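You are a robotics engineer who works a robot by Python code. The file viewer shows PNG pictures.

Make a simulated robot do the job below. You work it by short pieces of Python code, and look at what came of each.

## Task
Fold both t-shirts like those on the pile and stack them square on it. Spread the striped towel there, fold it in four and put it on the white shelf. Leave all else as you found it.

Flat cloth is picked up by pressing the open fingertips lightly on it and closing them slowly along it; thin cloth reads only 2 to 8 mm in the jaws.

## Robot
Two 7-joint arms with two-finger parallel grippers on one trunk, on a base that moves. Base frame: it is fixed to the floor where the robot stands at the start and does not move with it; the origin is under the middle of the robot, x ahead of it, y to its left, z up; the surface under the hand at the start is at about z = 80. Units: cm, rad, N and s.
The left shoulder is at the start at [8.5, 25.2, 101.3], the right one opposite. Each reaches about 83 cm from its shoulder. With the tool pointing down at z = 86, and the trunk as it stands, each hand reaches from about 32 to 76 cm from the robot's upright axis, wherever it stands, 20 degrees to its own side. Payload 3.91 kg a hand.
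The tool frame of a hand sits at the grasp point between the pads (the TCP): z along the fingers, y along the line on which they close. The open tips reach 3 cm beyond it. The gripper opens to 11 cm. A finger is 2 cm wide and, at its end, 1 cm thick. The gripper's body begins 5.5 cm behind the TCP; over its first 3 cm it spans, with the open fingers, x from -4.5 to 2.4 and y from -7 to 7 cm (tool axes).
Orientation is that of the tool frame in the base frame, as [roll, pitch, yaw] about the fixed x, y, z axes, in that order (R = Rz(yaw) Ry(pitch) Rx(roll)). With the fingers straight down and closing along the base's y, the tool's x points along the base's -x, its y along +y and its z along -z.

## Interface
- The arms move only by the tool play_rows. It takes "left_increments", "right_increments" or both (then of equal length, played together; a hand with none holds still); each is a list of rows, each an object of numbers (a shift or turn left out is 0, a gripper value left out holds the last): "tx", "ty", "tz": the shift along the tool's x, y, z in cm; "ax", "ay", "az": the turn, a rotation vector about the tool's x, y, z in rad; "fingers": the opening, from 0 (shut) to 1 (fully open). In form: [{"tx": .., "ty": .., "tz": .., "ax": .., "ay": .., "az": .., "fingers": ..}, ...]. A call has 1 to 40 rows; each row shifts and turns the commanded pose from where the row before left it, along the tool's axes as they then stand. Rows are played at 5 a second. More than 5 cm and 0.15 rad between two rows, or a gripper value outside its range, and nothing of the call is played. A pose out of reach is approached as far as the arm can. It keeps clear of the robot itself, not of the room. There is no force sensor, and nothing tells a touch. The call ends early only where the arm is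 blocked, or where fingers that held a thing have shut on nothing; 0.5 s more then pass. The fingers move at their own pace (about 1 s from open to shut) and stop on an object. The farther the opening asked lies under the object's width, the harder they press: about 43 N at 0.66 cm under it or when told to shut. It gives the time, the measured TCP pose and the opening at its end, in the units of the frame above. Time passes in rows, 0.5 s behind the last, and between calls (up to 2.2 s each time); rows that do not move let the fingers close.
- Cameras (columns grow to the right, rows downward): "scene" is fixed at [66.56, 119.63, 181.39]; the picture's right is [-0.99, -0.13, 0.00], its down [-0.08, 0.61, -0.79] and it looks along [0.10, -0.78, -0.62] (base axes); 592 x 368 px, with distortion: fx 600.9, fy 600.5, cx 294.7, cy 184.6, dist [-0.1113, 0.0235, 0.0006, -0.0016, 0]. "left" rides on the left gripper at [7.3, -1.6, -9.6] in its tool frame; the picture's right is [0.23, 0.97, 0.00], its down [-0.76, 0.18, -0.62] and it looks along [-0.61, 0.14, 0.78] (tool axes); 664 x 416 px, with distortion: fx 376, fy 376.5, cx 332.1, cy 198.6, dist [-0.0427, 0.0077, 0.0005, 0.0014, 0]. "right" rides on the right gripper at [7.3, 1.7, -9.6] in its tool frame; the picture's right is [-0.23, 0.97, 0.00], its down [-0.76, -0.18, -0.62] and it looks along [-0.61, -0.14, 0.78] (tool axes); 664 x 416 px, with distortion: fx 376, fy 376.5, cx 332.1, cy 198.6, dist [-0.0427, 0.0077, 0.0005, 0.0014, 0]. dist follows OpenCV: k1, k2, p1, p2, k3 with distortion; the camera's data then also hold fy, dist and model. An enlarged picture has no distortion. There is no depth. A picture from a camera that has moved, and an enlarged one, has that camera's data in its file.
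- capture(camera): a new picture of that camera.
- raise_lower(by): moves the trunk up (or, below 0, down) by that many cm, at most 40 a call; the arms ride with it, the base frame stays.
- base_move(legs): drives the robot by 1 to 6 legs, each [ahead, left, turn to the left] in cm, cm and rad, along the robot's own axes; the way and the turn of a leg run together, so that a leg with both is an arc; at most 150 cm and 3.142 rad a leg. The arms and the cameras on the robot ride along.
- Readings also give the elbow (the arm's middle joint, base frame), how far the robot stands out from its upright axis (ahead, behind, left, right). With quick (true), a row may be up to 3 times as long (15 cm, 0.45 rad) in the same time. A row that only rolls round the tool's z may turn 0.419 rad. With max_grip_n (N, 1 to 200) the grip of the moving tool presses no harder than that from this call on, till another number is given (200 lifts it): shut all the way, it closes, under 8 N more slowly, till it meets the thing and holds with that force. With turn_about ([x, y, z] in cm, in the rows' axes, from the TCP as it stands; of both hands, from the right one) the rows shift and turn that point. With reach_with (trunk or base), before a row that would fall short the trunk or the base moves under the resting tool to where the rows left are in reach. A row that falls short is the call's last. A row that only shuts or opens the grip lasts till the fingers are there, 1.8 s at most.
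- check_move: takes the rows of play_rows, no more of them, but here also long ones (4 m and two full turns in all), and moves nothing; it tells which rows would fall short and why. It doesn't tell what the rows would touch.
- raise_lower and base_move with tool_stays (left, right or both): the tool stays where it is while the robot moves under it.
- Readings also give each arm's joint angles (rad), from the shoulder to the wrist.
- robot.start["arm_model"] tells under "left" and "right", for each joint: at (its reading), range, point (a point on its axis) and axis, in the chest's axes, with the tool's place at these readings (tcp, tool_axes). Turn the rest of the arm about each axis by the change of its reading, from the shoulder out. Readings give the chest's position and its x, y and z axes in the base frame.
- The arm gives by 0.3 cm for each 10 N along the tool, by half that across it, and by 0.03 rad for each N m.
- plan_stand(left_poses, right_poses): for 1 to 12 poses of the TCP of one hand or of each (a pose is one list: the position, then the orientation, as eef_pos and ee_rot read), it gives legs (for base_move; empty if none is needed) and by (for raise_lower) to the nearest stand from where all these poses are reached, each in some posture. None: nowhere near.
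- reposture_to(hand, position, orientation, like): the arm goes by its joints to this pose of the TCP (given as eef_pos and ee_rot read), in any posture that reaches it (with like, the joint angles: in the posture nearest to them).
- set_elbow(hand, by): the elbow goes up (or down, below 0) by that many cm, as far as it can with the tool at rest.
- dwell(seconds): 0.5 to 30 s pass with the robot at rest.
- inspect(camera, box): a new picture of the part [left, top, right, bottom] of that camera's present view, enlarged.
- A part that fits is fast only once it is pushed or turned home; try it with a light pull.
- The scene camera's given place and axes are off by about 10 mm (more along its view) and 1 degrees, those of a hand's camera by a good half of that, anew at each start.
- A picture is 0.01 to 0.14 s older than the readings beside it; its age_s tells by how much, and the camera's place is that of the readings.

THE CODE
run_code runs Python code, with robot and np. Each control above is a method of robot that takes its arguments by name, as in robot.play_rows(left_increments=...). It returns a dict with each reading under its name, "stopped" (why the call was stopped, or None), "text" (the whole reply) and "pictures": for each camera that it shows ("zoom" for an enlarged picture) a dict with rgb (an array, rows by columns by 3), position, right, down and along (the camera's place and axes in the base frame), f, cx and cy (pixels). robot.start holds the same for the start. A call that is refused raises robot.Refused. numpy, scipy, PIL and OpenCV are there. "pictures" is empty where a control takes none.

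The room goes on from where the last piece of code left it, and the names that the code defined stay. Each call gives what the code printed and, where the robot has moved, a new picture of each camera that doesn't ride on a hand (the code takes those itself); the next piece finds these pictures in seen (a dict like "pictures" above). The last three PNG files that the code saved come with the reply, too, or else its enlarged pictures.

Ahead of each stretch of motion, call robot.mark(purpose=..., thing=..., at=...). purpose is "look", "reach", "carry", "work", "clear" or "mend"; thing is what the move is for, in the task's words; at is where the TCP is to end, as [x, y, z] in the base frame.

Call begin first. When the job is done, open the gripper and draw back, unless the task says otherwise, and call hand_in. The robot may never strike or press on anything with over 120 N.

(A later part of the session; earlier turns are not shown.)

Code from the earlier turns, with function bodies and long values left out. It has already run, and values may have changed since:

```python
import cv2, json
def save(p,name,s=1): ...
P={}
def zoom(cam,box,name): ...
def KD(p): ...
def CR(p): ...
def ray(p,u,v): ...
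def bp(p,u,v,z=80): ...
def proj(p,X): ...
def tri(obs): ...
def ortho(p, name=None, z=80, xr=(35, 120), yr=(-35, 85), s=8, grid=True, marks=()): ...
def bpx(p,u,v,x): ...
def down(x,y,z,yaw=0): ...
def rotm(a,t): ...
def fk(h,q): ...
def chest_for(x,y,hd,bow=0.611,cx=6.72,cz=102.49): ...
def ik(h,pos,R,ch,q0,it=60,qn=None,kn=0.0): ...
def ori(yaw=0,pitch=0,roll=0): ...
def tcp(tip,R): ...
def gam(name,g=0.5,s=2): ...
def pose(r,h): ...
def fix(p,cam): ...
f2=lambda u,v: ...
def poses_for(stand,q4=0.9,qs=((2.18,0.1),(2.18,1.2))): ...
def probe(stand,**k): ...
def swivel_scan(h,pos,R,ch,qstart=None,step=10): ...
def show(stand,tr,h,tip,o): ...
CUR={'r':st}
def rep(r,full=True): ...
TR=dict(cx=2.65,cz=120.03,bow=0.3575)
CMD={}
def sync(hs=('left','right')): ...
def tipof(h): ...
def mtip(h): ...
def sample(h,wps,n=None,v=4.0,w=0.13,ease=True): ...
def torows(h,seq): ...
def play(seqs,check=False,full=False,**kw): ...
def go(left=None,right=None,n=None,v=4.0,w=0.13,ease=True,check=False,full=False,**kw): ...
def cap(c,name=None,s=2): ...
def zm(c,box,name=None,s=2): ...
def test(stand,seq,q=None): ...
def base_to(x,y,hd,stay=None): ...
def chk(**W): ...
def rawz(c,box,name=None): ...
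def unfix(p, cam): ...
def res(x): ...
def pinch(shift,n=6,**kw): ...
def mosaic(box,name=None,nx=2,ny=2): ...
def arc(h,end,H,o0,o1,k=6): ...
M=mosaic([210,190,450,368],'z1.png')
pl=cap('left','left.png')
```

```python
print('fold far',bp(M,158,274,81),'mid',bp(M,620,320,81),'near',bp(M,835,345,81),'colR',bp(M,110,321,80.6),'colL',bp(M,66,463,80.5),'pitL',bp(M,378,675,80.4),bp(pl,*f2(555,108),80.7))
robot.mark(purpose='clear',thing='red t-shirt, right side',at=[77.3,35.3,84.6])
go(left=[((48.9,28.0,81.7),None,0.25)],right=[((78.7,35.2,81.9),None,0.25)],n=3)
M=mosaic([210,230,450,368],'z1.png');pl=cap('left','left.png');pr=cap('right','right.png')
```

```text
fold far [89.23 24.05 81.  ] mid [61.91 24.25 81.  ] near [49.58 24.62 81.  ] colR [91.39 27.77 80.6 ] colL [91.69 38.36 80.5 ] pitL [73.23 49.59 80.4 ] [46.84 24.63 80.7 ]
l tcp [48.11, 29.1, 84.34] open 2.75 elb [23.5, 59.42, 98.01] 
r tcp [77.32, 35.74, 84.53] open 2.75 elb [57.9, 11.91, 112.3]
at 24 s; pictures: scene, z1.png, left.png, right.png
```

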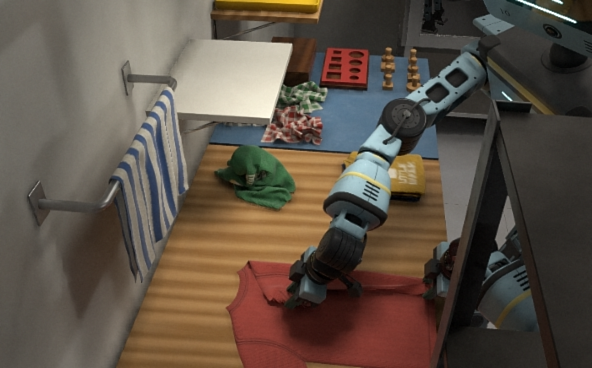

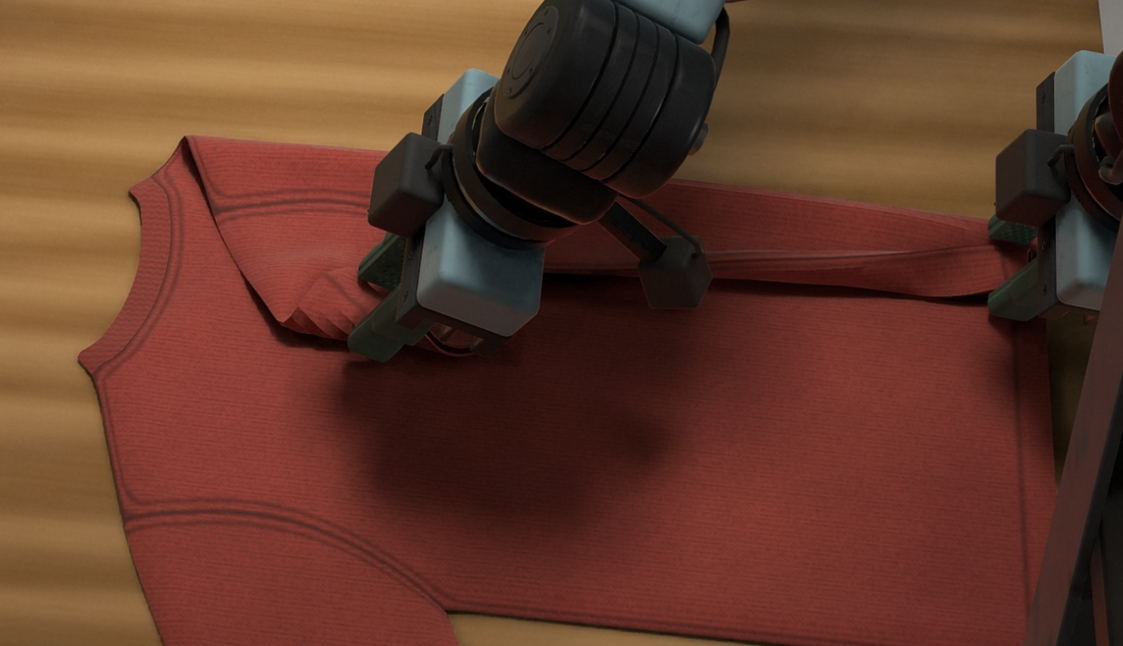

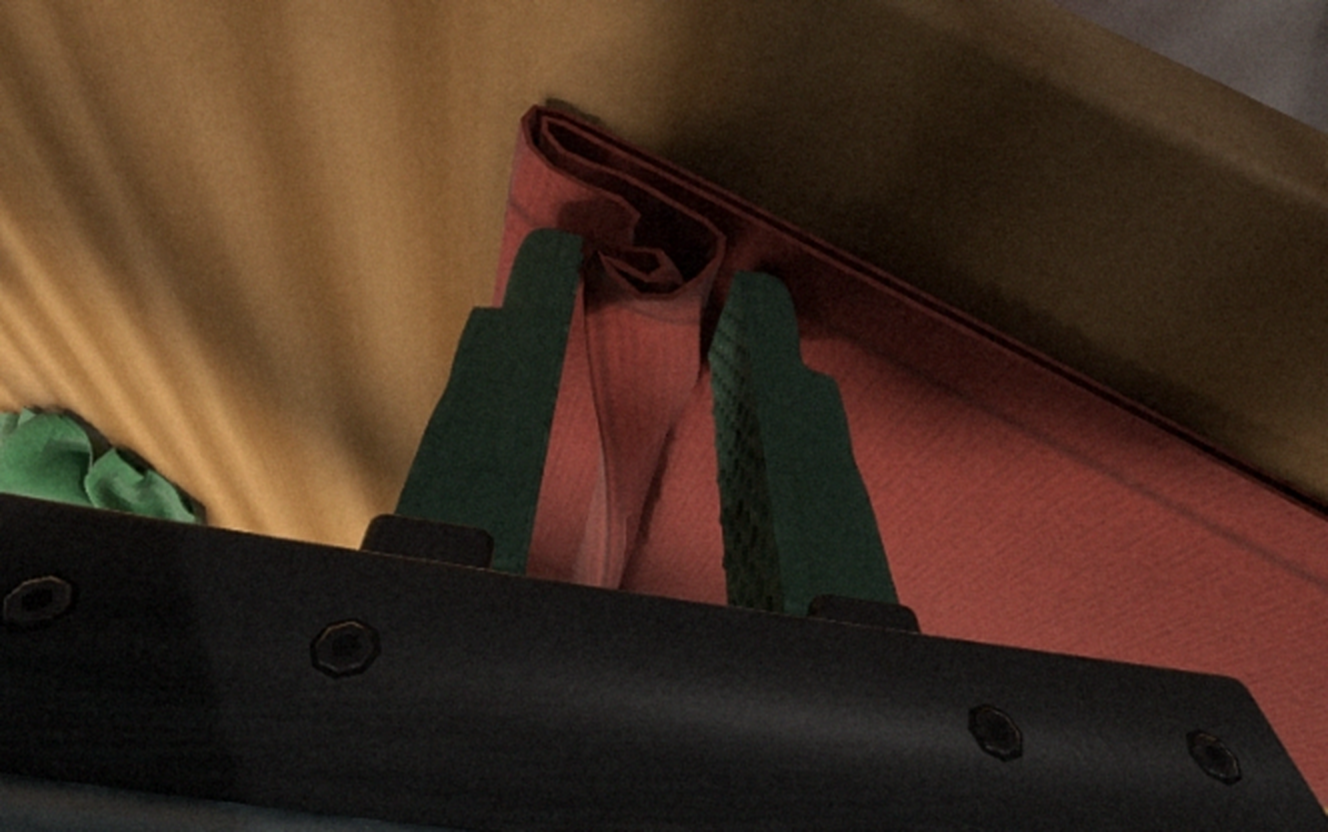

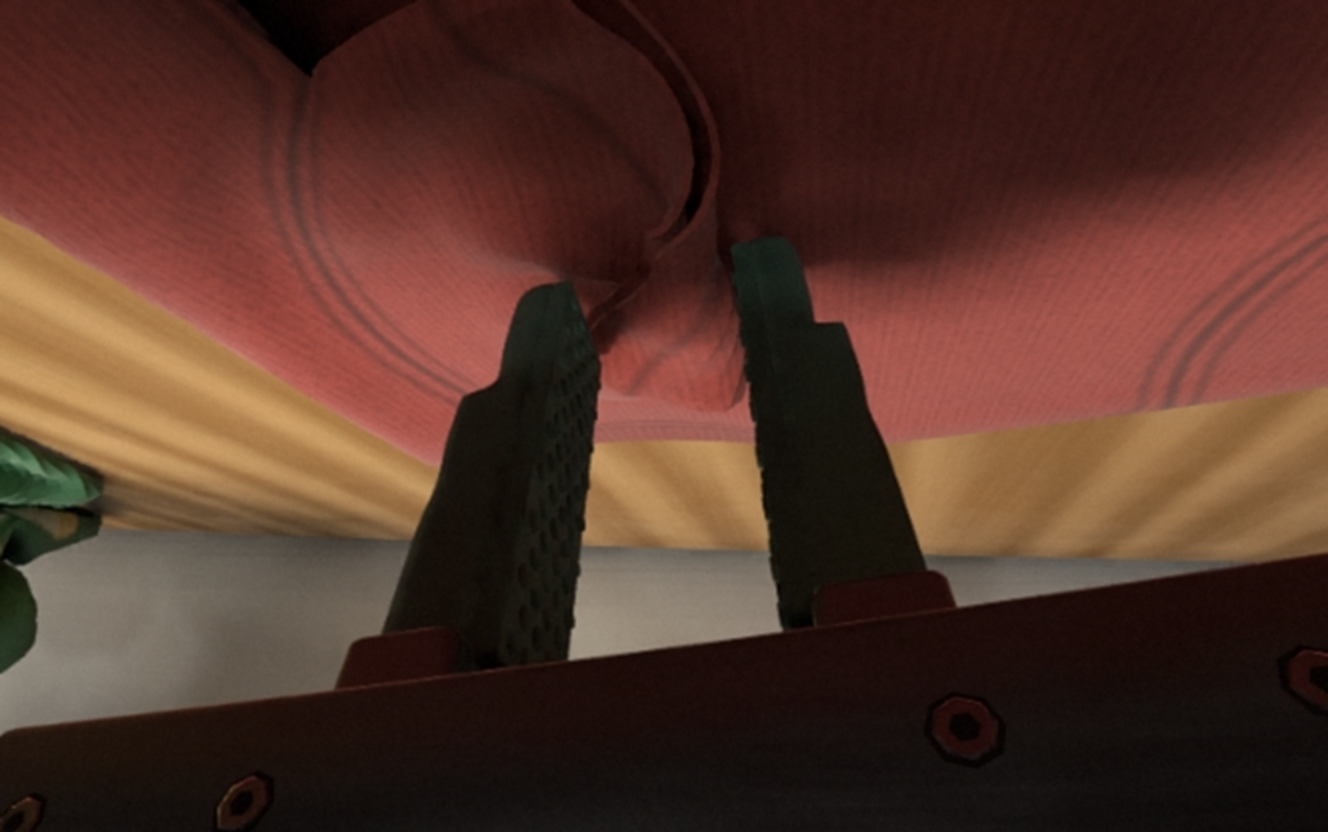

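```python
def fing(tip,o,f,side):
    """centre tip such that the pad face of the finger on `side` (+1/-1 along tool y) is at tip"""
    R=ori(*o) if len(np.shape(o))==1 else o;return np.array(tip,float)-side*f*5.5*R[:,1]
robot.mark(purpose='work',thing='red t-shirt, smooth the folded side',at=[79,40,88])
Lw=[(fing((48.9,27.6,81.7),(0,15,-8),.3,-1),(0,15,-8),.3,1),(fing((48.9,30.5,81.6),(0,15,5),.31,-1),(0,15,5),.31,2),(fing((48.9,32.5,81.7),(0,15,12),.31,-1),(0,15,12),.31,3),((49,36,86),(0,15,20),.31,4.2)]
Rw=[(fing((79,34.8,81.8),(0,28,0),.3,-1),(0,28,0),.3,1),(fing((80,38,81.7),(0,28,12),.31,-1),(0,28,12),.31,2),(fing((80.8,40.5,81.8),(0,28,20),.31,-1),(0,28,20),.31,3),((79.5,43,87),(0,28,25),.31,4.2)]
go(left=Lw,right=Rw,n=12,full=True)
M=mosaic([210,230,450,368],'z1.png');pl=cap('left','left.png')
```

```text
l tcp [48.21, 35.05, 88.65] open 3.26 elb [33.51, 58.01, 103.31] q [1.354, 0.508, -1.536, 2.288, 0.668, -1.958, 1.187]
r tcp [78.17, 41.93, 89.44] open 3.26 elb [62.71, 6.7, 115.39] q [1.827, -0.079, -1.96, 0.974, -2.042, 0.817, -1.244]
t 27.0 base [20.53, 10.69, 0.397] chest [23.15, 11.43, 120.29] [0.8645, 0.3665, -0.3439] out [68.0, 28.0, 45.0, 31.0] [-45.3, 6.1]
at 27 s; pictures: scene, z1.png, left.png
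```

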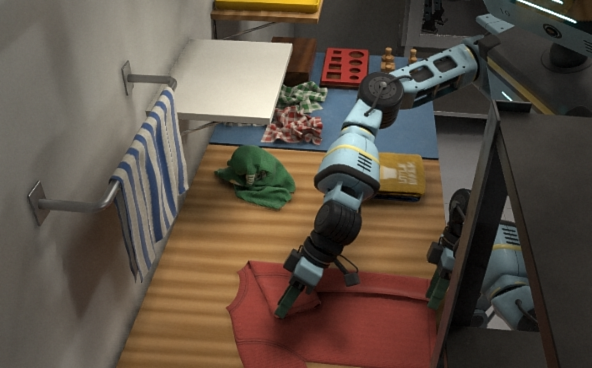

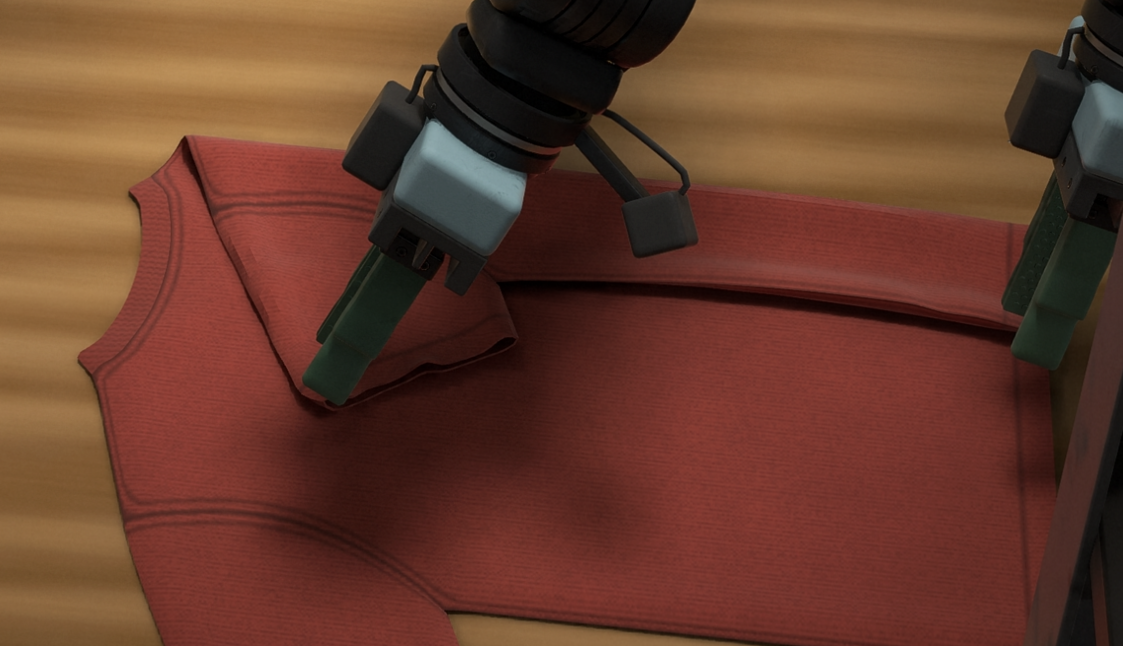

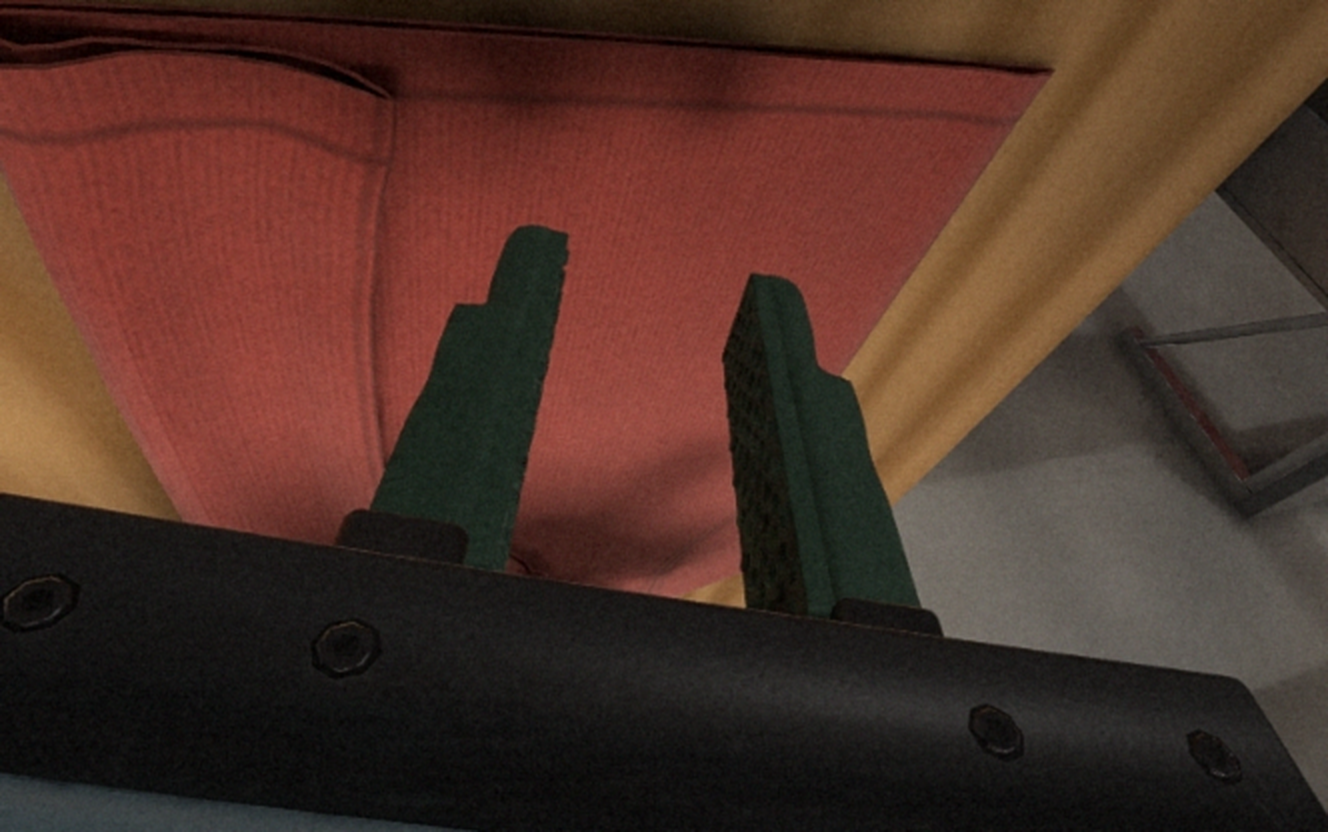

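```python
L0=fix(P['left'],'left');S=cap('scene')
def az(p,uv):
    d=ray(p,*uv);return np.array(p['position'][:2]),d[:2]/np.linalg.norm(d[:2])
za=zm('left',[560,20,664,200],'z1.png');gam('z1.png',0.6,1)
lines=[az(L0,f2(1292,357)),az(L0,f2(1326,388)),az(pl,f2(1216,192)),az(pl,f2(1326,312)),az(S,(1232/2.5,252/2.5)),az(S,(1078/2.5,912/2.5))]
for o,d in lines:print(o,d,'x at y=62,70,80,90:',[round(o[0]+d[0]/d[1]*(y-o[1]),1) for y in(62,70,80,90)])
print(bp(pl,*f2(1053,71),80.4),bp(pl,*f2(392,97),80.9))
```

```text
[38.45 23.4 ] [0.36 0.93] x at y=62,70,80,90: [np.float64(53.3), np.float64(56.4), np.float64(60.3), np.float64(64.1)]
[38.45 23.4 ] [0.36 0.93] x at y=62,70,80,90: [np.float64(53.3), np.float64(56.4), np.float64(60.3), np.float64(64.1)]
[38.45 31.29] [0.41 0.91] x at y=62,70,80,90: [np.float64(52.2), np.float64(55.7), np.float64(60.2), np.float64(64.7)]
[38.45 31.29] [0.41 0.91] x at y=62,70,80,90: [np.float64(52.2), np.float64(55.7), np.float64(60.2), np.float64(64.7)]
[ 66.89 119.37] [-0.24 -0.97] x at y=62,70,80,90: [np.float64(52.7), np.float64(54.6), np.float64(57.1), np.float64(59.6)]
[ 66.89 119.37] [-0.25 -0.97] x at y=62,70,80,90: [np.float64(52.2), np.float64(54.3), np.float64(56.8), np.float64(59.4)]
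[47.14 48.73 80.4 ] [48.22 31.75 80.9 ]
at 27 s; pictures: z1.png
```

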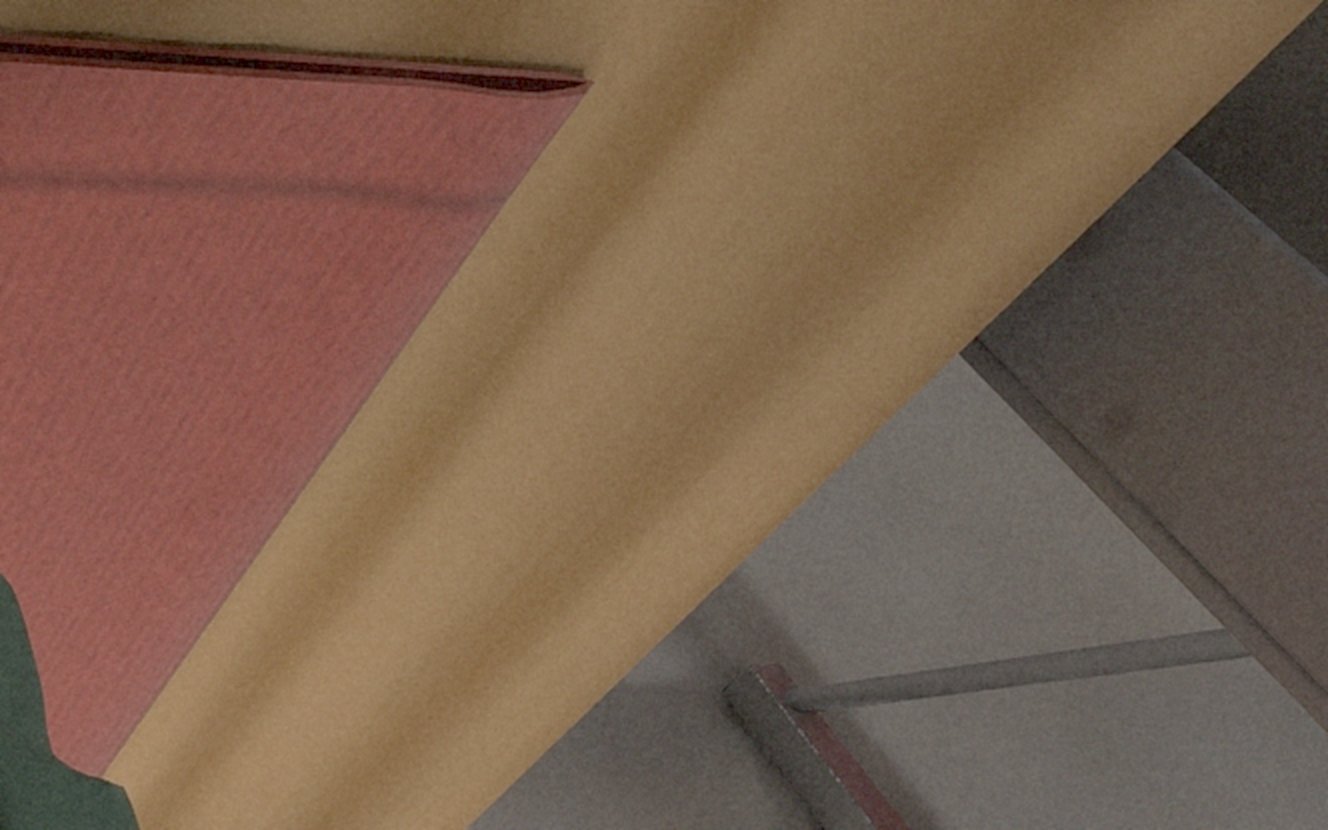

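```python
def scan(stand,h,tip,o):
    ch=chest_for(stand[0],stand[1],np.radians(stand[2]),**TR);R=ori(*o)
    r=swivel_scan(h,tcp(tip,R),R,ch,np.array(CUR['r'][h+'_joint angles']))
    print(stand,h,tip,o,'->',(f'{r[0][0]} {r[0][1].round(0)} q{r[0][2]} .. {r[-1][0]} {r[-1][1].round(0)}' if r else None))
sd=(27,14,40)
for tip,o in [((49,36,86),(0,30,20)),((49,38,86),(0,28,5)),((49,47.5,85),(0,25,0)),((49,47.5,80.6),(0,25,0)),((49,42,84),(0,25,8)),((49,38,82),(0,25,15)),((49,33,81.7),(0,25,-10))]:scan(sd,'left',tip,o)
test(sd,[('right',(78.7,55,80.7),(30,30,0)),('right',(78.7,42,90),(10,25,8)),('right',(78.7,30,82.5),(-10,22,12)),('right',(81,25,82.5),(0,22,-12))])
```

```text
(27, 14, 40) left (49, 36, 86) (0, 30, 20) -> -90 [14. 36. 86.] q[ 0.3   0.08 -0.97  2.39 -0.45 -1.81 -0.03] .. 60 [ 45.  42. 131.]
(27, 14, 40) left (49, 38, 86) (0, 28, 5) -> -90 [15. 36. 86.] q[ 0.3   0.05 -0.69  2.43 -0.08 -1.86 -0.07] .. 60 [ 41.  51. 133.]
(27, 14, 40) left (49, 47.5, 85) (0, 25, 0) -> -90 [17. 38. 86.] q[ 0.37 -0.   -0.28  2.31  0.18 -1.92 -0.32] .. 40 [ 28.  66. 127.]
(27, 14, 40) left (49, 47.5, 80.6) (0, 25, 0) -> -90 [15. 36. 86.] q[ 0.29  0.02 -0.28  2.23  0.18 -1.76 -0.35] .. 40 [ 29.  66. 123.]
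(27, 14, 40) left (49, 42, 84) (0, 25, 8) -> -90 [15. 36. 86.] q[ 0.29  0.04 -0.58  2.36 -0.08 -1.83 -0.19] .. 50 [ 38.  57. 129.]
(27, 14, 40) left (49, 38, 82) (0, 25, 15) -> -90 [13. 36. 86.] q[ 0.27  0.09 -0.83  2.31 -0.3  -1.76 -0.05] .. 50 [ 44.  50. 126.]
(27, 14, 40) left (49, 33, 81.7) (0, 25, -10) -> -90 [13. 36. 86.] q[ 0.26  0.08 -0.68  2.32  0.16 -1.75  0.09] .. 50 [ 41.  54. 126.]
(27, 14, 40)
  right (78.7, 55, 80.7) (30, 30, 0) err 0.0 elbow [ 69.  22. 114.] wr [ 69.  50. 100.] q [ 1.8  -0.05 -2.1   0.93 -1.95  0.94 -1.67]
  right (78.7, 42, 90) (10, 25, 8) err 0.0 elbow [ 77.  11. 123.] wr [ 70.  38. 110.] q [ 2.08  0.37 -2.07  1.67 -1.97  1.13 -1.12]
  right (78.7, 30, 82.5) (-10, 22, 12) err 0.0 elbow [ 80.   3. 119.] wr [ 70.  27. 102.] q [ 1.98  0.61 -2.18  1.94 -2.23  1.15 -0.64]
  right (81, 25, 82.5) (0, 22, -12) err 0.0 elbow [ 79.   6. 121.] wr [ 73.  29. 102.] q [ 2.06  0.53 -2.28  1.81 -1.91  1.27 -1.09]
at 27 s; pictures: none, as the robot has not moved
```

```python
robot.mark(purpose='reach',thing='red t-shirt, left sleeve and hem corner',at=[47.7,47.3,83.4])
go(left=[((49,38,85.5),(0,28,16),None)],n=3,full=True)
r=robot.set_elbow(hand='left',by=-14);rep(r)
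base_to(25.5,15,36,'both')
for w in (111,112,113):
    a=bpx(S,367/2.5,277/2.5,w);print(w,a,bp(S,675/2.5,296/2.5,a[2]),bp(S,732/2.5,108/2.5,a[2]))
print(bp(S,150,300,80),bp(S,190,200,80))
```

```text
l tcp [47.6, 37.33, 88.07] open 3.26 elb [29.1, 62.0, 105.11] q [1.377, 0.696, -1.665, 2.419, 0.417, -1.719, 1.218]
r tcp [78.16, 41.93, 89.43] open 3.26 elb [62.68, 6.71, 115.29] q [1.827, -0.079, -1.96, 0.972, -2.04, 0.817, -1.244]
t 28.1 base [20.53, 10.69, 0.397] chest [23.13, 11.43, 120.29] [0.8646, 0.3664, -0.3438] out [68.0, 28.0, 51.0, 31.0] [-45.3, 6.1]
l tcp [47.63, 37.35, 87.99] open 3.26 elb [18.8, 52.49, 91.21] q [0.634, 0.515, -0.916, 2.416, 0.058, -1.874, 0.543]
r tcp [78.17, 41.94, 89.41] open 3.26 elb [62.68, 6.71, 115.29] q [1.826, -0.079, -1.96, 0.972, -2.04, 0.815, -1.244]
t 30.0 base [20.53, 10.69, 0.397] chest [23.14, 11.44, 120.31] [0.8647, 0.3665, -0.3435] out [68.0, 28.0, 48.0, 31.0] [-45.3, 6.1]
l tcp [47.76, 37.06, 88.07] open 3.26 elb [19.1, 50.89, 89.18] q [0.67, 0.323, -1.141, 2.388, -0.052, -1.927, 0.463]
r tcp [78.34, 41.46, 89.41] open 3.26 elb [75.61, 7.7, 118.6] q [1.934, 0.374, -2.046, 1.653, -2.33, 1.011, -0.742]
t 32.8 base [25.15, 14.87, 0.622] chest [27.77, 16.2, 120.28] [0.7616, 0.5492, -0.3439] out [62.0, 28.0, 41.0, 42.0] [-45.3, 6.1]
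111 [111.    16.42 114.97] [ 84.83  16.15 114.97] [ 84.75 -19.78 114.97]
112 [112.    14.08 113.47] [ 85.24  13.81 113.47] [ 85.15 -22.94 113.47]
113 [113.    11.75 111.98] [ 85.65  11.47 111.98] [ 85.56 -26.09 111.98]
[108.76  37.83  80.  ] [108.84   3.48  80.  ]
at 33 s; pictures: scene
```

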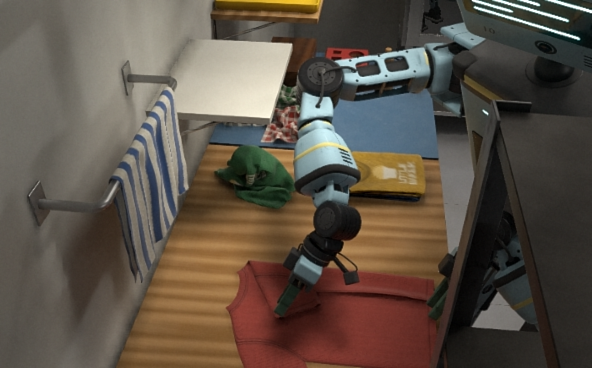

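```python
def chest_now():
    r=CUR['r'];return np.array(r['chest position']),np.array(r['chest axes']).T
def predict(h,wps,q=None,ch=None,n=None,every=4):
    q=np.array(CUR['r'][h+'_joint angles']) if q is None else q;ch=ch or chest_now()
    seq=sample(h,wps,n or sample(h,wps)*1);E=[]
    for i,(p,R,f) in enumerate(seq):
        q,e,pts=ik(h,p,R,ch,q);E.append(pts[3])
        if i%every==every-1 or i==len(seq)-1 or e>.3:print(h[0],i,'tip',(p+3*R[:,2]).round(0),'elb',pts[3].round(0),'wr',pts[5].round(0),'q',q,'ERR %.1f'%e if e>.3 else '')
    return q
predict('right',[((78.7,55,85),(30,30,0),None),((78.7,55,80.7),None,None),((78.7,42,90),(15,30,5),None),((78.7,30,82.5),(0,30,8),None),((81,25,82),(0,30,-12),None)],every=3)
predict('left',[((49,47.5,84),(0,25,0),None),((49,47.5,80.6),None,None),((49,42,84),(0,25,8),None),((49,38,82),(0,25,15),None),((49,33,81.7),(0,25,-10),None)],every=3)
```

```text
r 2 tip [79. 49. 87.] elb [ 72.  14. 119.] wr [ 69.  42. 105.] q [ 1.93  0.15 -2.06  1.35 -2.12  0.96 -1.09] 
r 5 tip [79. 54. 86.] elb [ 68.  20. 117.] wr [ 69.  48. 105.] q [ 1.88 -0.06 -2.06  0.99 -1.91  0.95 -1.6 ] 
r 8 tip [79. 55. 81.] elb [ 66.  21. 113.] wr [ 69.  49. 100.] q [ 1.78 -0.14 -2.1   0.82 -1.9   0.91 -1.75] 
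r 11 tip [79. 44. 89.] elb [ 73.  13. 123.] wr [ 69.  40. 108.] q [ 2.06  0.2  -2.12  1.52 -1.99  1.07 -1.27] 
r 14 tip [79. 34. 85.] elb [ 76.   7. 122.] wr [ 68.  31. 104.] q [ 2.04  0.4  -2.2   1.8  -2.19  1.13 -0.91] 
r 17 tip [79. 28. 82.] elb [ 76.   5. 120.] wr [ 68.  28. 101.] q [ 2.01  0.45 -2.27  1.86 -2.21  1.2  -0.83] 
r 20 tip [81. 25. 82.] elb [ 76.   6. 121.] wr [ 70.  29. 101.] q [ 2.03  0.4  -2.32  1.76 -2.03  1.28 -1.03] 
l 2 tip [49. 47. 85.] elb [13. 57. 92.] wr [ 40.  46. 104.] q [ 0.63  0.57 -0.74  2.35  0.46 -1.66  0.37] 
l 5 tip [49. 43. 84.] elb [15. 54. 90.] wr [ 40.  40. 104.] q [ 0.63  0.46 -0.89  2.36  0.26 -1.76  0.42] 
l 8 tip [49. 35. 82.] elb [17. 49. 88.] wr [ 40.  33. 102.] q [ 0.57  0.32 -1.06  2.32  0.08 -1.78  0.5 ] 
l 11 tip [49. 33. 82.] elb [15. 49. 88.] wr [ 40.  36. 101.] q [ 0.5   0.34 -0.92  2.32  0.32 -1.64  0.52]
at 33 s; pictures: none, as the robot has not moved
```

```python
r=robot.set_elbow(hand='right',by=7);rep(r,False)
r=robot.set_elbow(hand='left',by=-2.2);rep(r,False)
go(left=[((49,47.3,83),(0,25,0),None)],right=[((78.2,53,84),(25,30,0),None)],full=True)
pl=cap('left','left.png');pr=cap('right','right.png')
```

```text
l tcp [47.71, 37.1, 88.06] open 3.26 elb [19.1, 50.89, 89.09] 
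r tcp [78.3, 41.51, 89.45] open 3.26 elb [72.9, 12.41, 125.91] 
l tcp [47.78, 36.97, 88.07] open 3.26 elb [16.71, 45.49, 87.2] 
r tcp [78.32, 41.47, 89.46] open 3.26 elb [72.9, 12.41, 125.91] 
l tcp [47.68, 47.25, 85.65] open 3.26 elb [12.41, 50.6, 88.8] q [0.454, 0.403, -0.524, 2.304, 0.403, -1.7, 0.147]
r tcp [76.83, 52.39, 86.67] open 3.26 elb [67.2, 20.79, 116.91] q [1.895, -0.101, -2.159, 0.986, -1.848, 0.96, -1.618]
t 36.6 base [25.15, 14.87, 0.622] chest [27.78, 16.2, 120.23] [0.7612, 0.5491, -0.3451] out [66.0, 28.0, 45.0, 31.0] [-45.3, 6.1]
at 37 s; pictures: scene, left.png, right.png
```

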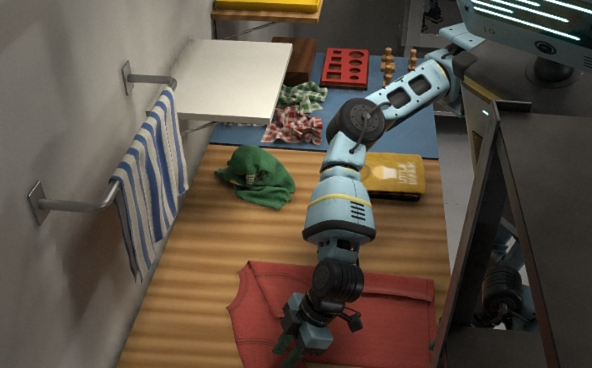

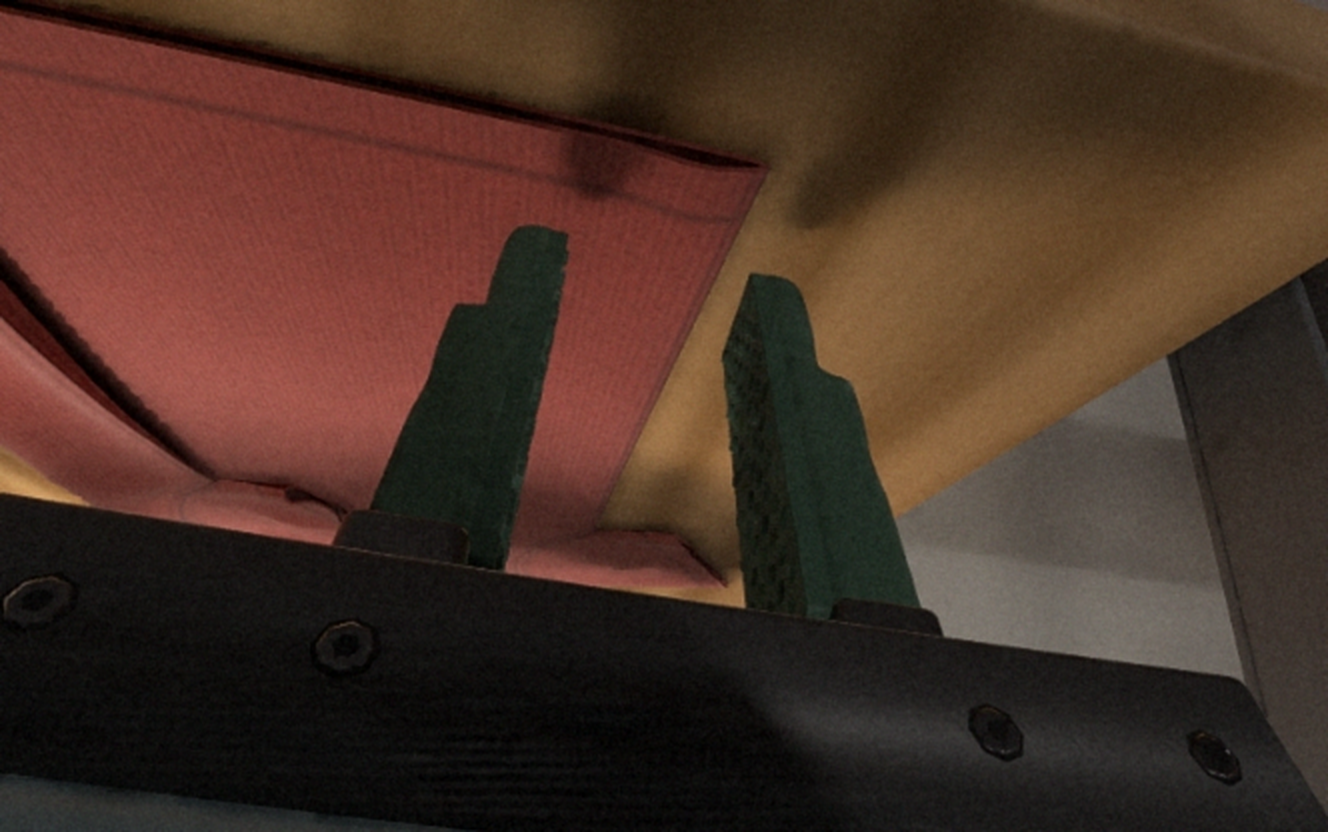

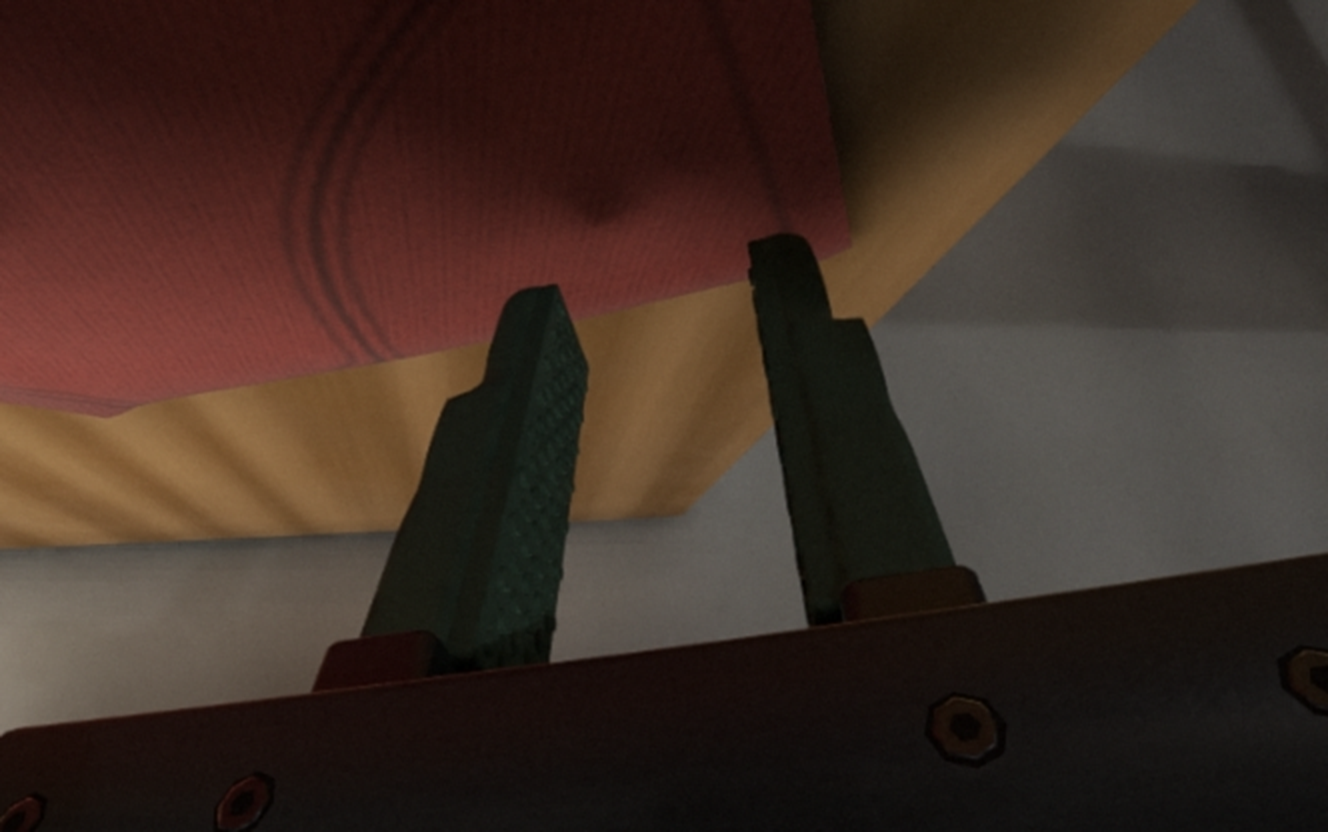

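```python
print('hemL',bp(pl,*f2(768,167),80.3),'pit',bp(pl,*f2(598,528),80.4),'sl',bp(pl,*f2(675,533),80.6))
print('tipL',bp(pr,*f2(851,243),80.4),'cuff',bp(pr,*f2(808,3),80.4),'colL',bp(pr,*f2(110,416),80.4),'tab',bp(pr,*f2(688,513),80),bp(pr,*f2(1195,2),80),bp(pr,*f2(5,546),80))
o,d=az(pl,f2(1200,480));print([round(o[0]+d[0]/d[1]*(y-o[1]),1) for y in(62,66,70,80,90)])
o,d=az(pl,f2(1315,330));print([round(o[0]+d[0]/d[1]*(y-o[1]),1) for y in(62,66,70,80,90)])
```

```text
hemL [47.61 49.09 80.3 ] pit [74.42 49.32 80.4 ] sl [72.37 52.94 80.6 ]
tipL [80.98 59.17 80.4 ] cuff [74.33 55.07 80.4 ] colL [91.99 38.23 80.4 ] tab [110.16  62.69  80.  ] [73.42 62.65 80.  ] [110.27  26.32  80.  ]
[np.float64(51.4), np.float64(54.9), np.float64(58.5), np.float64(67.5), np.float64(76.4)]
[np.float64(47.7), np.float64(50.3), np.float64(53.0), np.float64(59.7), np.float64(66.3)]
at 37 s; pictures: none, as the robot has not moved
```

```python
robot.mark(purpose='reach',thing='red t-shirt, left sleeve and hem corner',at=[78.8,55.6,83.3])
go(left=[((49.3,47.2,81.4),None,None,1),((49.3,47.2,80.4),None,None,2)],right=[((80,56.2,81.7),(28,31,0),None,1),((80,56.3,80.5),None,None,2)],n=5)
print(mtip('left'),mtip('right'))
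pl=cap('left','left.png',1);pr=cap('right','right.png',1)
```

```text
l tcp [47.98, 47.09, 83.44] open 3.26 elb [11.61, 50.09, 88.7] 
r tcp [78.61, 55.62, 83.49] open 3.26 elb [62.39, 23.59, 111.51] 
  dev left [-0.05 -0.11  0.32]
  dev right [-0.03  0.05  0.42]
[49.27 47.1  80.73] [79.99 56.35 80.93]
at 38 s; pictures: scene, left.png, right.png
```

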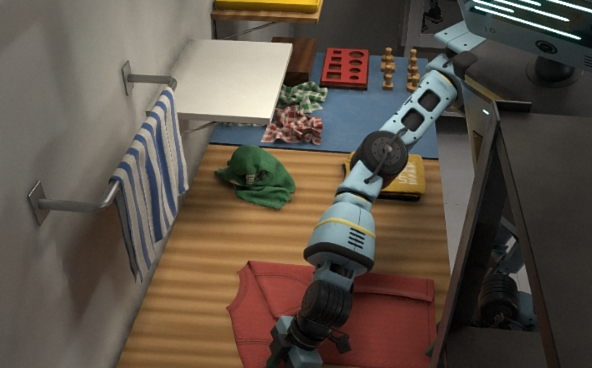

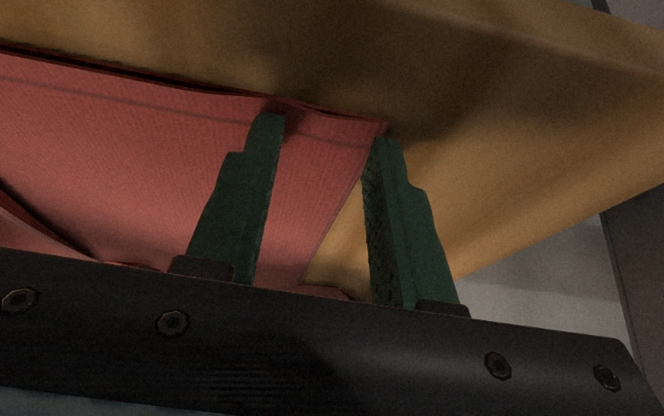

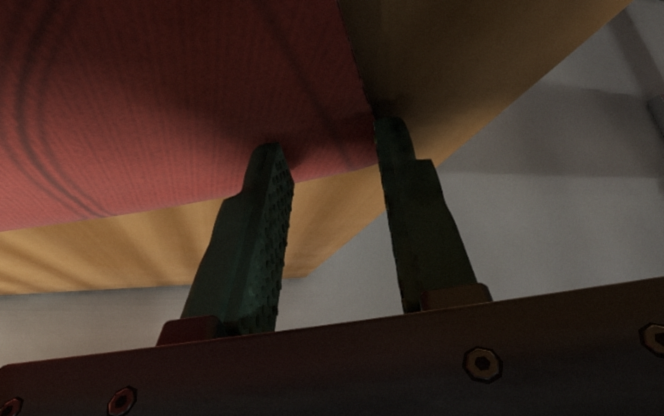

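```python
robot.mark(purpose='work',thing='red t-shirt, fold the left side in',at=[79.4,29.7,85.2])
r=pinch({'left':(0,-1.45,0.1),'right':(0.68,-1.28,0.15)})
assert r['left_opening']>0.15 and r['right_opening']>0.15
Lw=arc('left',(49.2,39.9,81.9),2.6,(0,25,0),(0,25,15));Rw=arc('right',(80.7,29.8,82.8),8.5,(28,31,0),(-12,30,8))
predict('right',Rw,n=16)
go(left=Lw,right=Rw,n=17,full=True)
M=mosaic([210,230,450,368],'z1.png');pl=cap('left','left.png',1);pr=cap('right','right.png',1)
```

```text
l tcp [48.01, 45.71, 83.46] open 0.24 elb [11.79, 49.31, 88.31] 
r tcp [79.21, 54.49, 83.47] open 0.29 elb [64.49, 22.3, 112.5] 
  dev left [-0.02 -0.04  0.24]
  dev right [-0.11  0.2   0.25]
r 3 tip [81. 53. 86.] elb [ 68.  20. 118.] wr [ 70.  48. 105.] q [ 1.92 -0.08 -2.14  0.96 -1.83  0.99 -1.58] 
r 7 tip [81. 43. 90.] elb [ 73.  13. 124.] wr [ 70.  40. 109.] q [ 2.12  0.19 -2.18  1.5  -1.91  1.1  -1.16] 
r 11 tip [81. 32. 88.] elb [ 76.   7. 125.] wr [ 69.  31. 107.] q [ 2.14  0.39 -2.26  1.8  -2.06  1.15 -0.82] 
r 15 tip [81. 30. 83.] elb [ 76.   6. 121.] wr [ 69.  29. 102.] q [ 2.04  0.4  -2.29  1.78 -2.15  1.16 -0.63] 
l tcp [47.93, 39.18, 84.52] open 0.24 elb [15.0, 46.6, 87.3] q [0.468, 0.283, -0.93, 2.311, -0.117, -1.806, 0.25]
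r tcp [79.09, 29.78, 85.37] open 0.26 elb [76.5, 4.7, 118.7] q [1.953, 0.463, -2.169, 1.782, -2.208, 1.248, -0.691]
t 43.5 base [25.15, 14.88, 0.622] chest [27.78, 16.25, 120.2] [0.7611, 0.5488, -0.3458] out [55.0, 28.0, 40.0, 45.0] [-45.3, 6.1]
at 44 s; pictures: scene, z1.png, left.png, right.png
```

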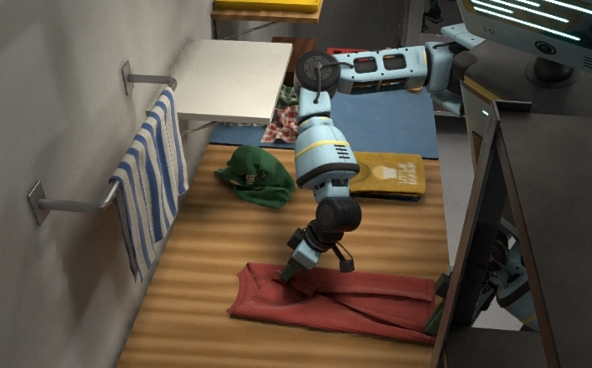

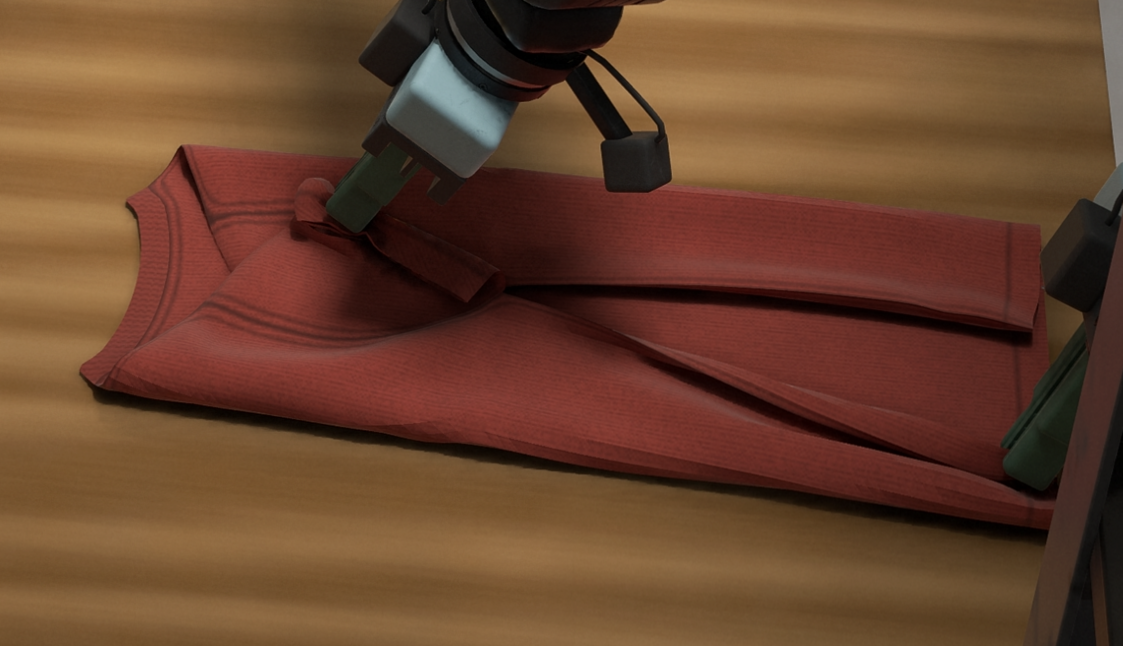

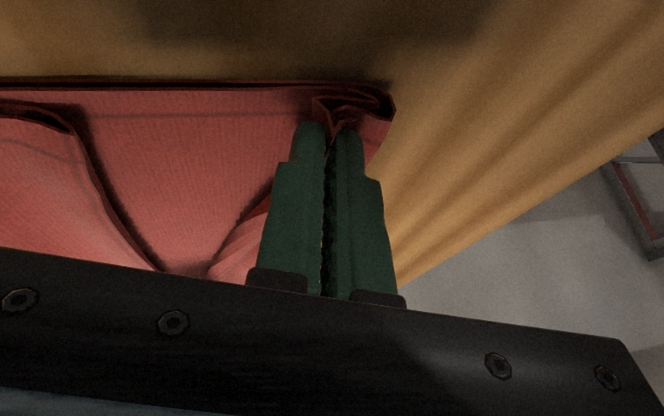

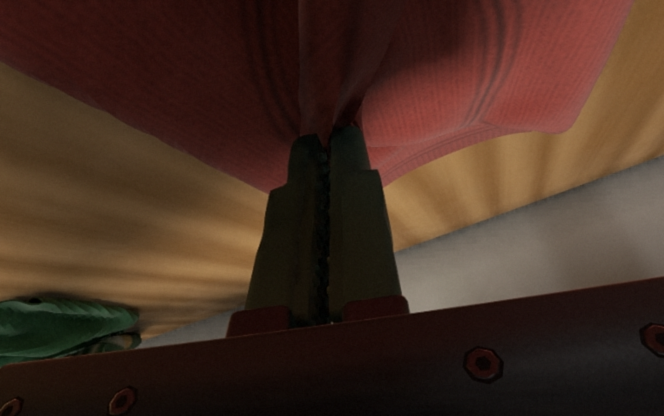

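```python
for n,uv,z in [('Lfar',(105,388),80.4),('L80',(300,421),80.4),('L70',(520,456),80.4),('L58',(800,496),80.4),('Lnear',(1040,528),80.4),('Rfar',(183,146),81),('Rmid',(560,176),81),('Rnear',(1038,226),81),('colL',(80,371),80.8),('colR',(126,201),80.6)]:print(n,bp(M,*uv,z))
print(bp(pl,397,108,80.9),bp(pr,568,131,81),bp(pr,630,5,81))
ortho(M,'o1.png',z=80.9,xr=(42,98),yr=(15,52),s=16)
```

```text
Lfar [90.14 39.72 80.4 ]
L80 [80.97 40.44 80.4 ]
L70 [70.88 41.11 80.4 ]
L58 [58.38 41.7  80.4 ]
Lnear [47.93 42.07 80.4 ]
Rfar [89.3  24.71 81.  ]
Rmid [70.43 24.34 81.  ]
Rnear [47.15 24.66 81.  ]
colL [91.39 39.21 80.8 ]
colR [91.47 28.37 80.6 ]
[48.08 42.76 80.9 ] [92.71 40.91 81.  ] [82.91 41.64 81.  ]
at 44 s; pictures: o1.png
```

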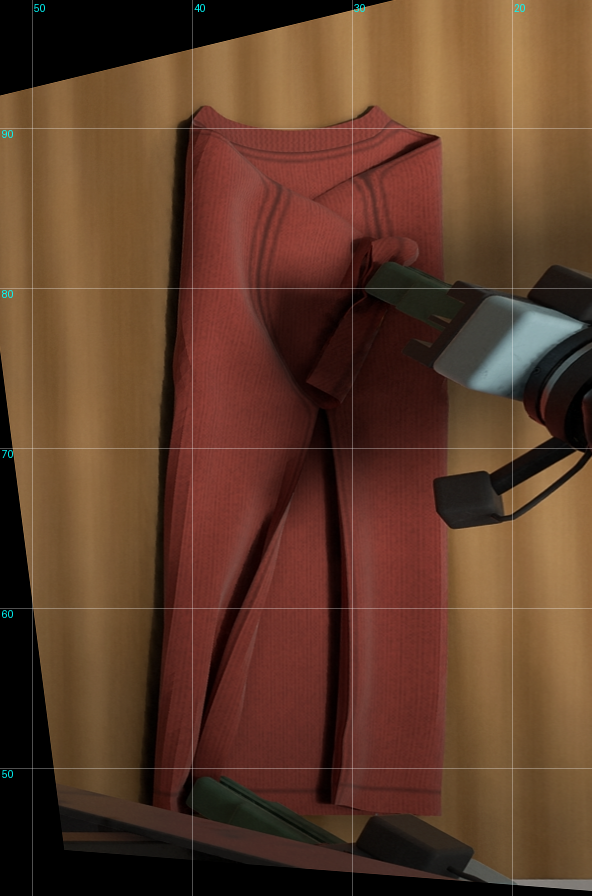

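```python
robot.mark(purpose='work',thing='red t-shirt, set the left fold line',at=[79,33.5,85.4])
go(right=[((80.5,32.5,86),(-8,30,8),None),((80.3,36.5,86.8),None,None),((80.3,34.8,84.8),None,None),((80.3,33.6,82.8),None,None)],n=10)
M=mosaic([210,230,450,368],'z1.png');ortho(M,'o1.png',z=80.9,xr=(42,98),yr=(15,52),s=16);pr=cap('right','right.png',1)
```

```text
l tcp [47.94, 39.19, 84.55] open 0.24 elb [14.99, 46.7, 87.29] 
r tcp [78.71, 33.48, 85.35] open 0.26 elb [75.81, 7.3, 118.2]
at 46 s; pictures: scene, z1.png, o1.png, right.png
```

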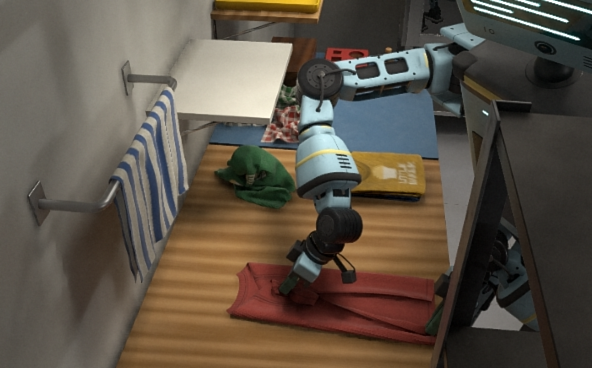

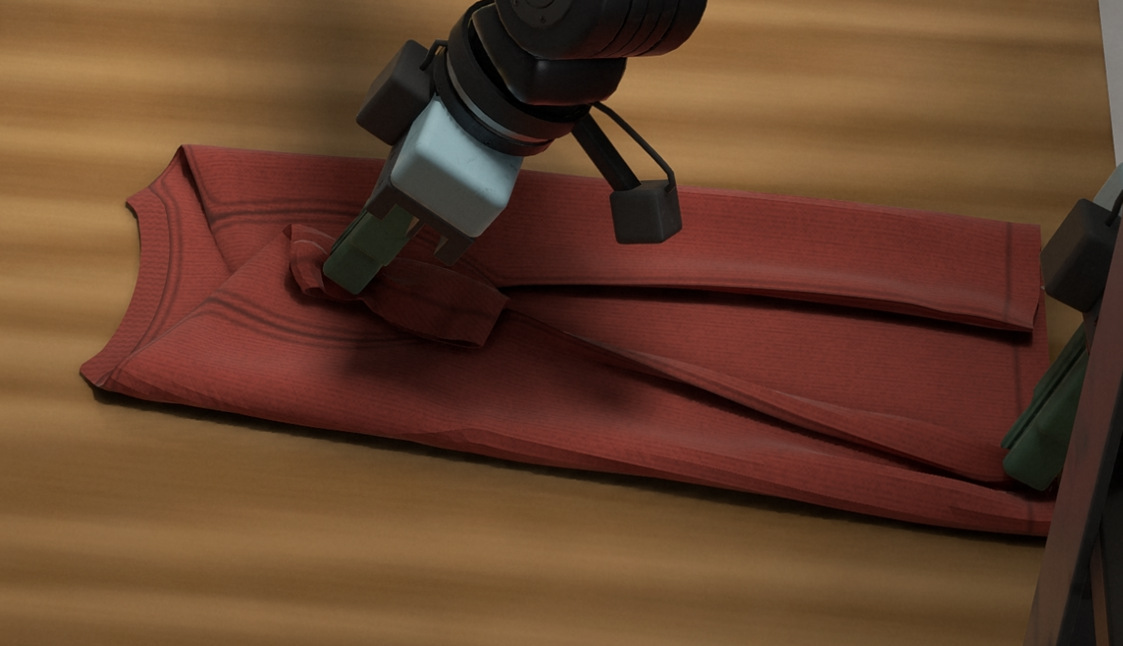

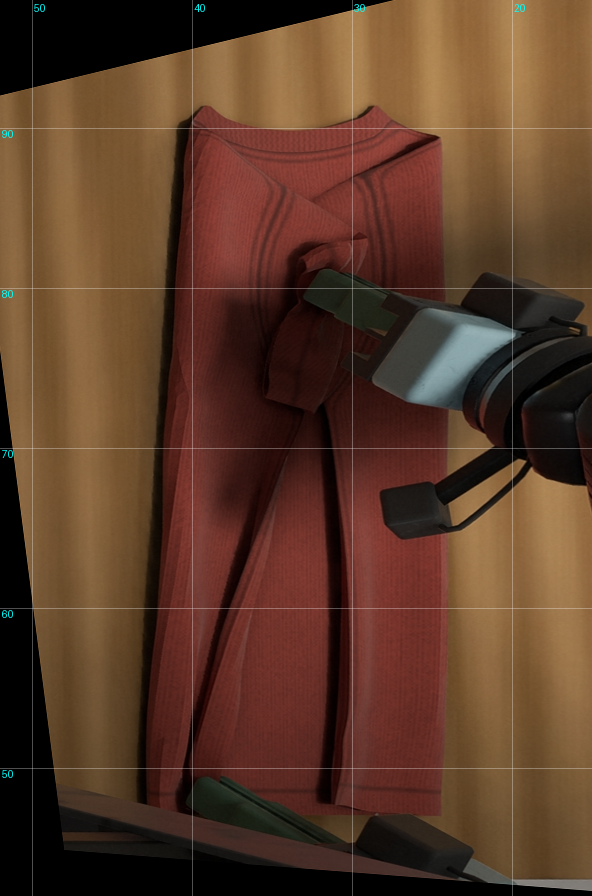

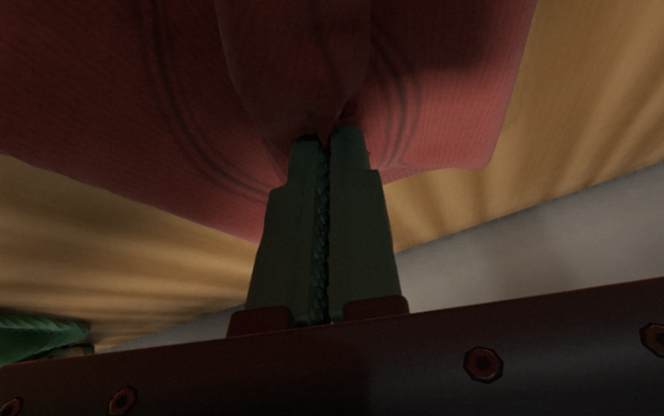

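```python
robot.mark(purpose='mend',thing='red t-shirt, left fold line',at=[79,44,92.5])
go(right=[((80.3,37,87.5),(0,30,5),None),((80.3,42,89.8),(10,30,3),None),((80.3,45.5,89.8),(15,30,0),None)],n=10)
M=mosaic([210,230,450,368],'z1.png');pr=cap('right','right.png',1)
```

```text
l tcp [47.94, 39.17, 84.53] open 0.24 elb [14.9, 46.61, 87.41] 
r tcp [78.71, 45.16, 92.37] open 0.26 elb [72.29, 14.61, 121.3] 
  dev right [-0.14  0.05 -0.03]
at 49 s; pictures: scene, z1.png, right.png
```

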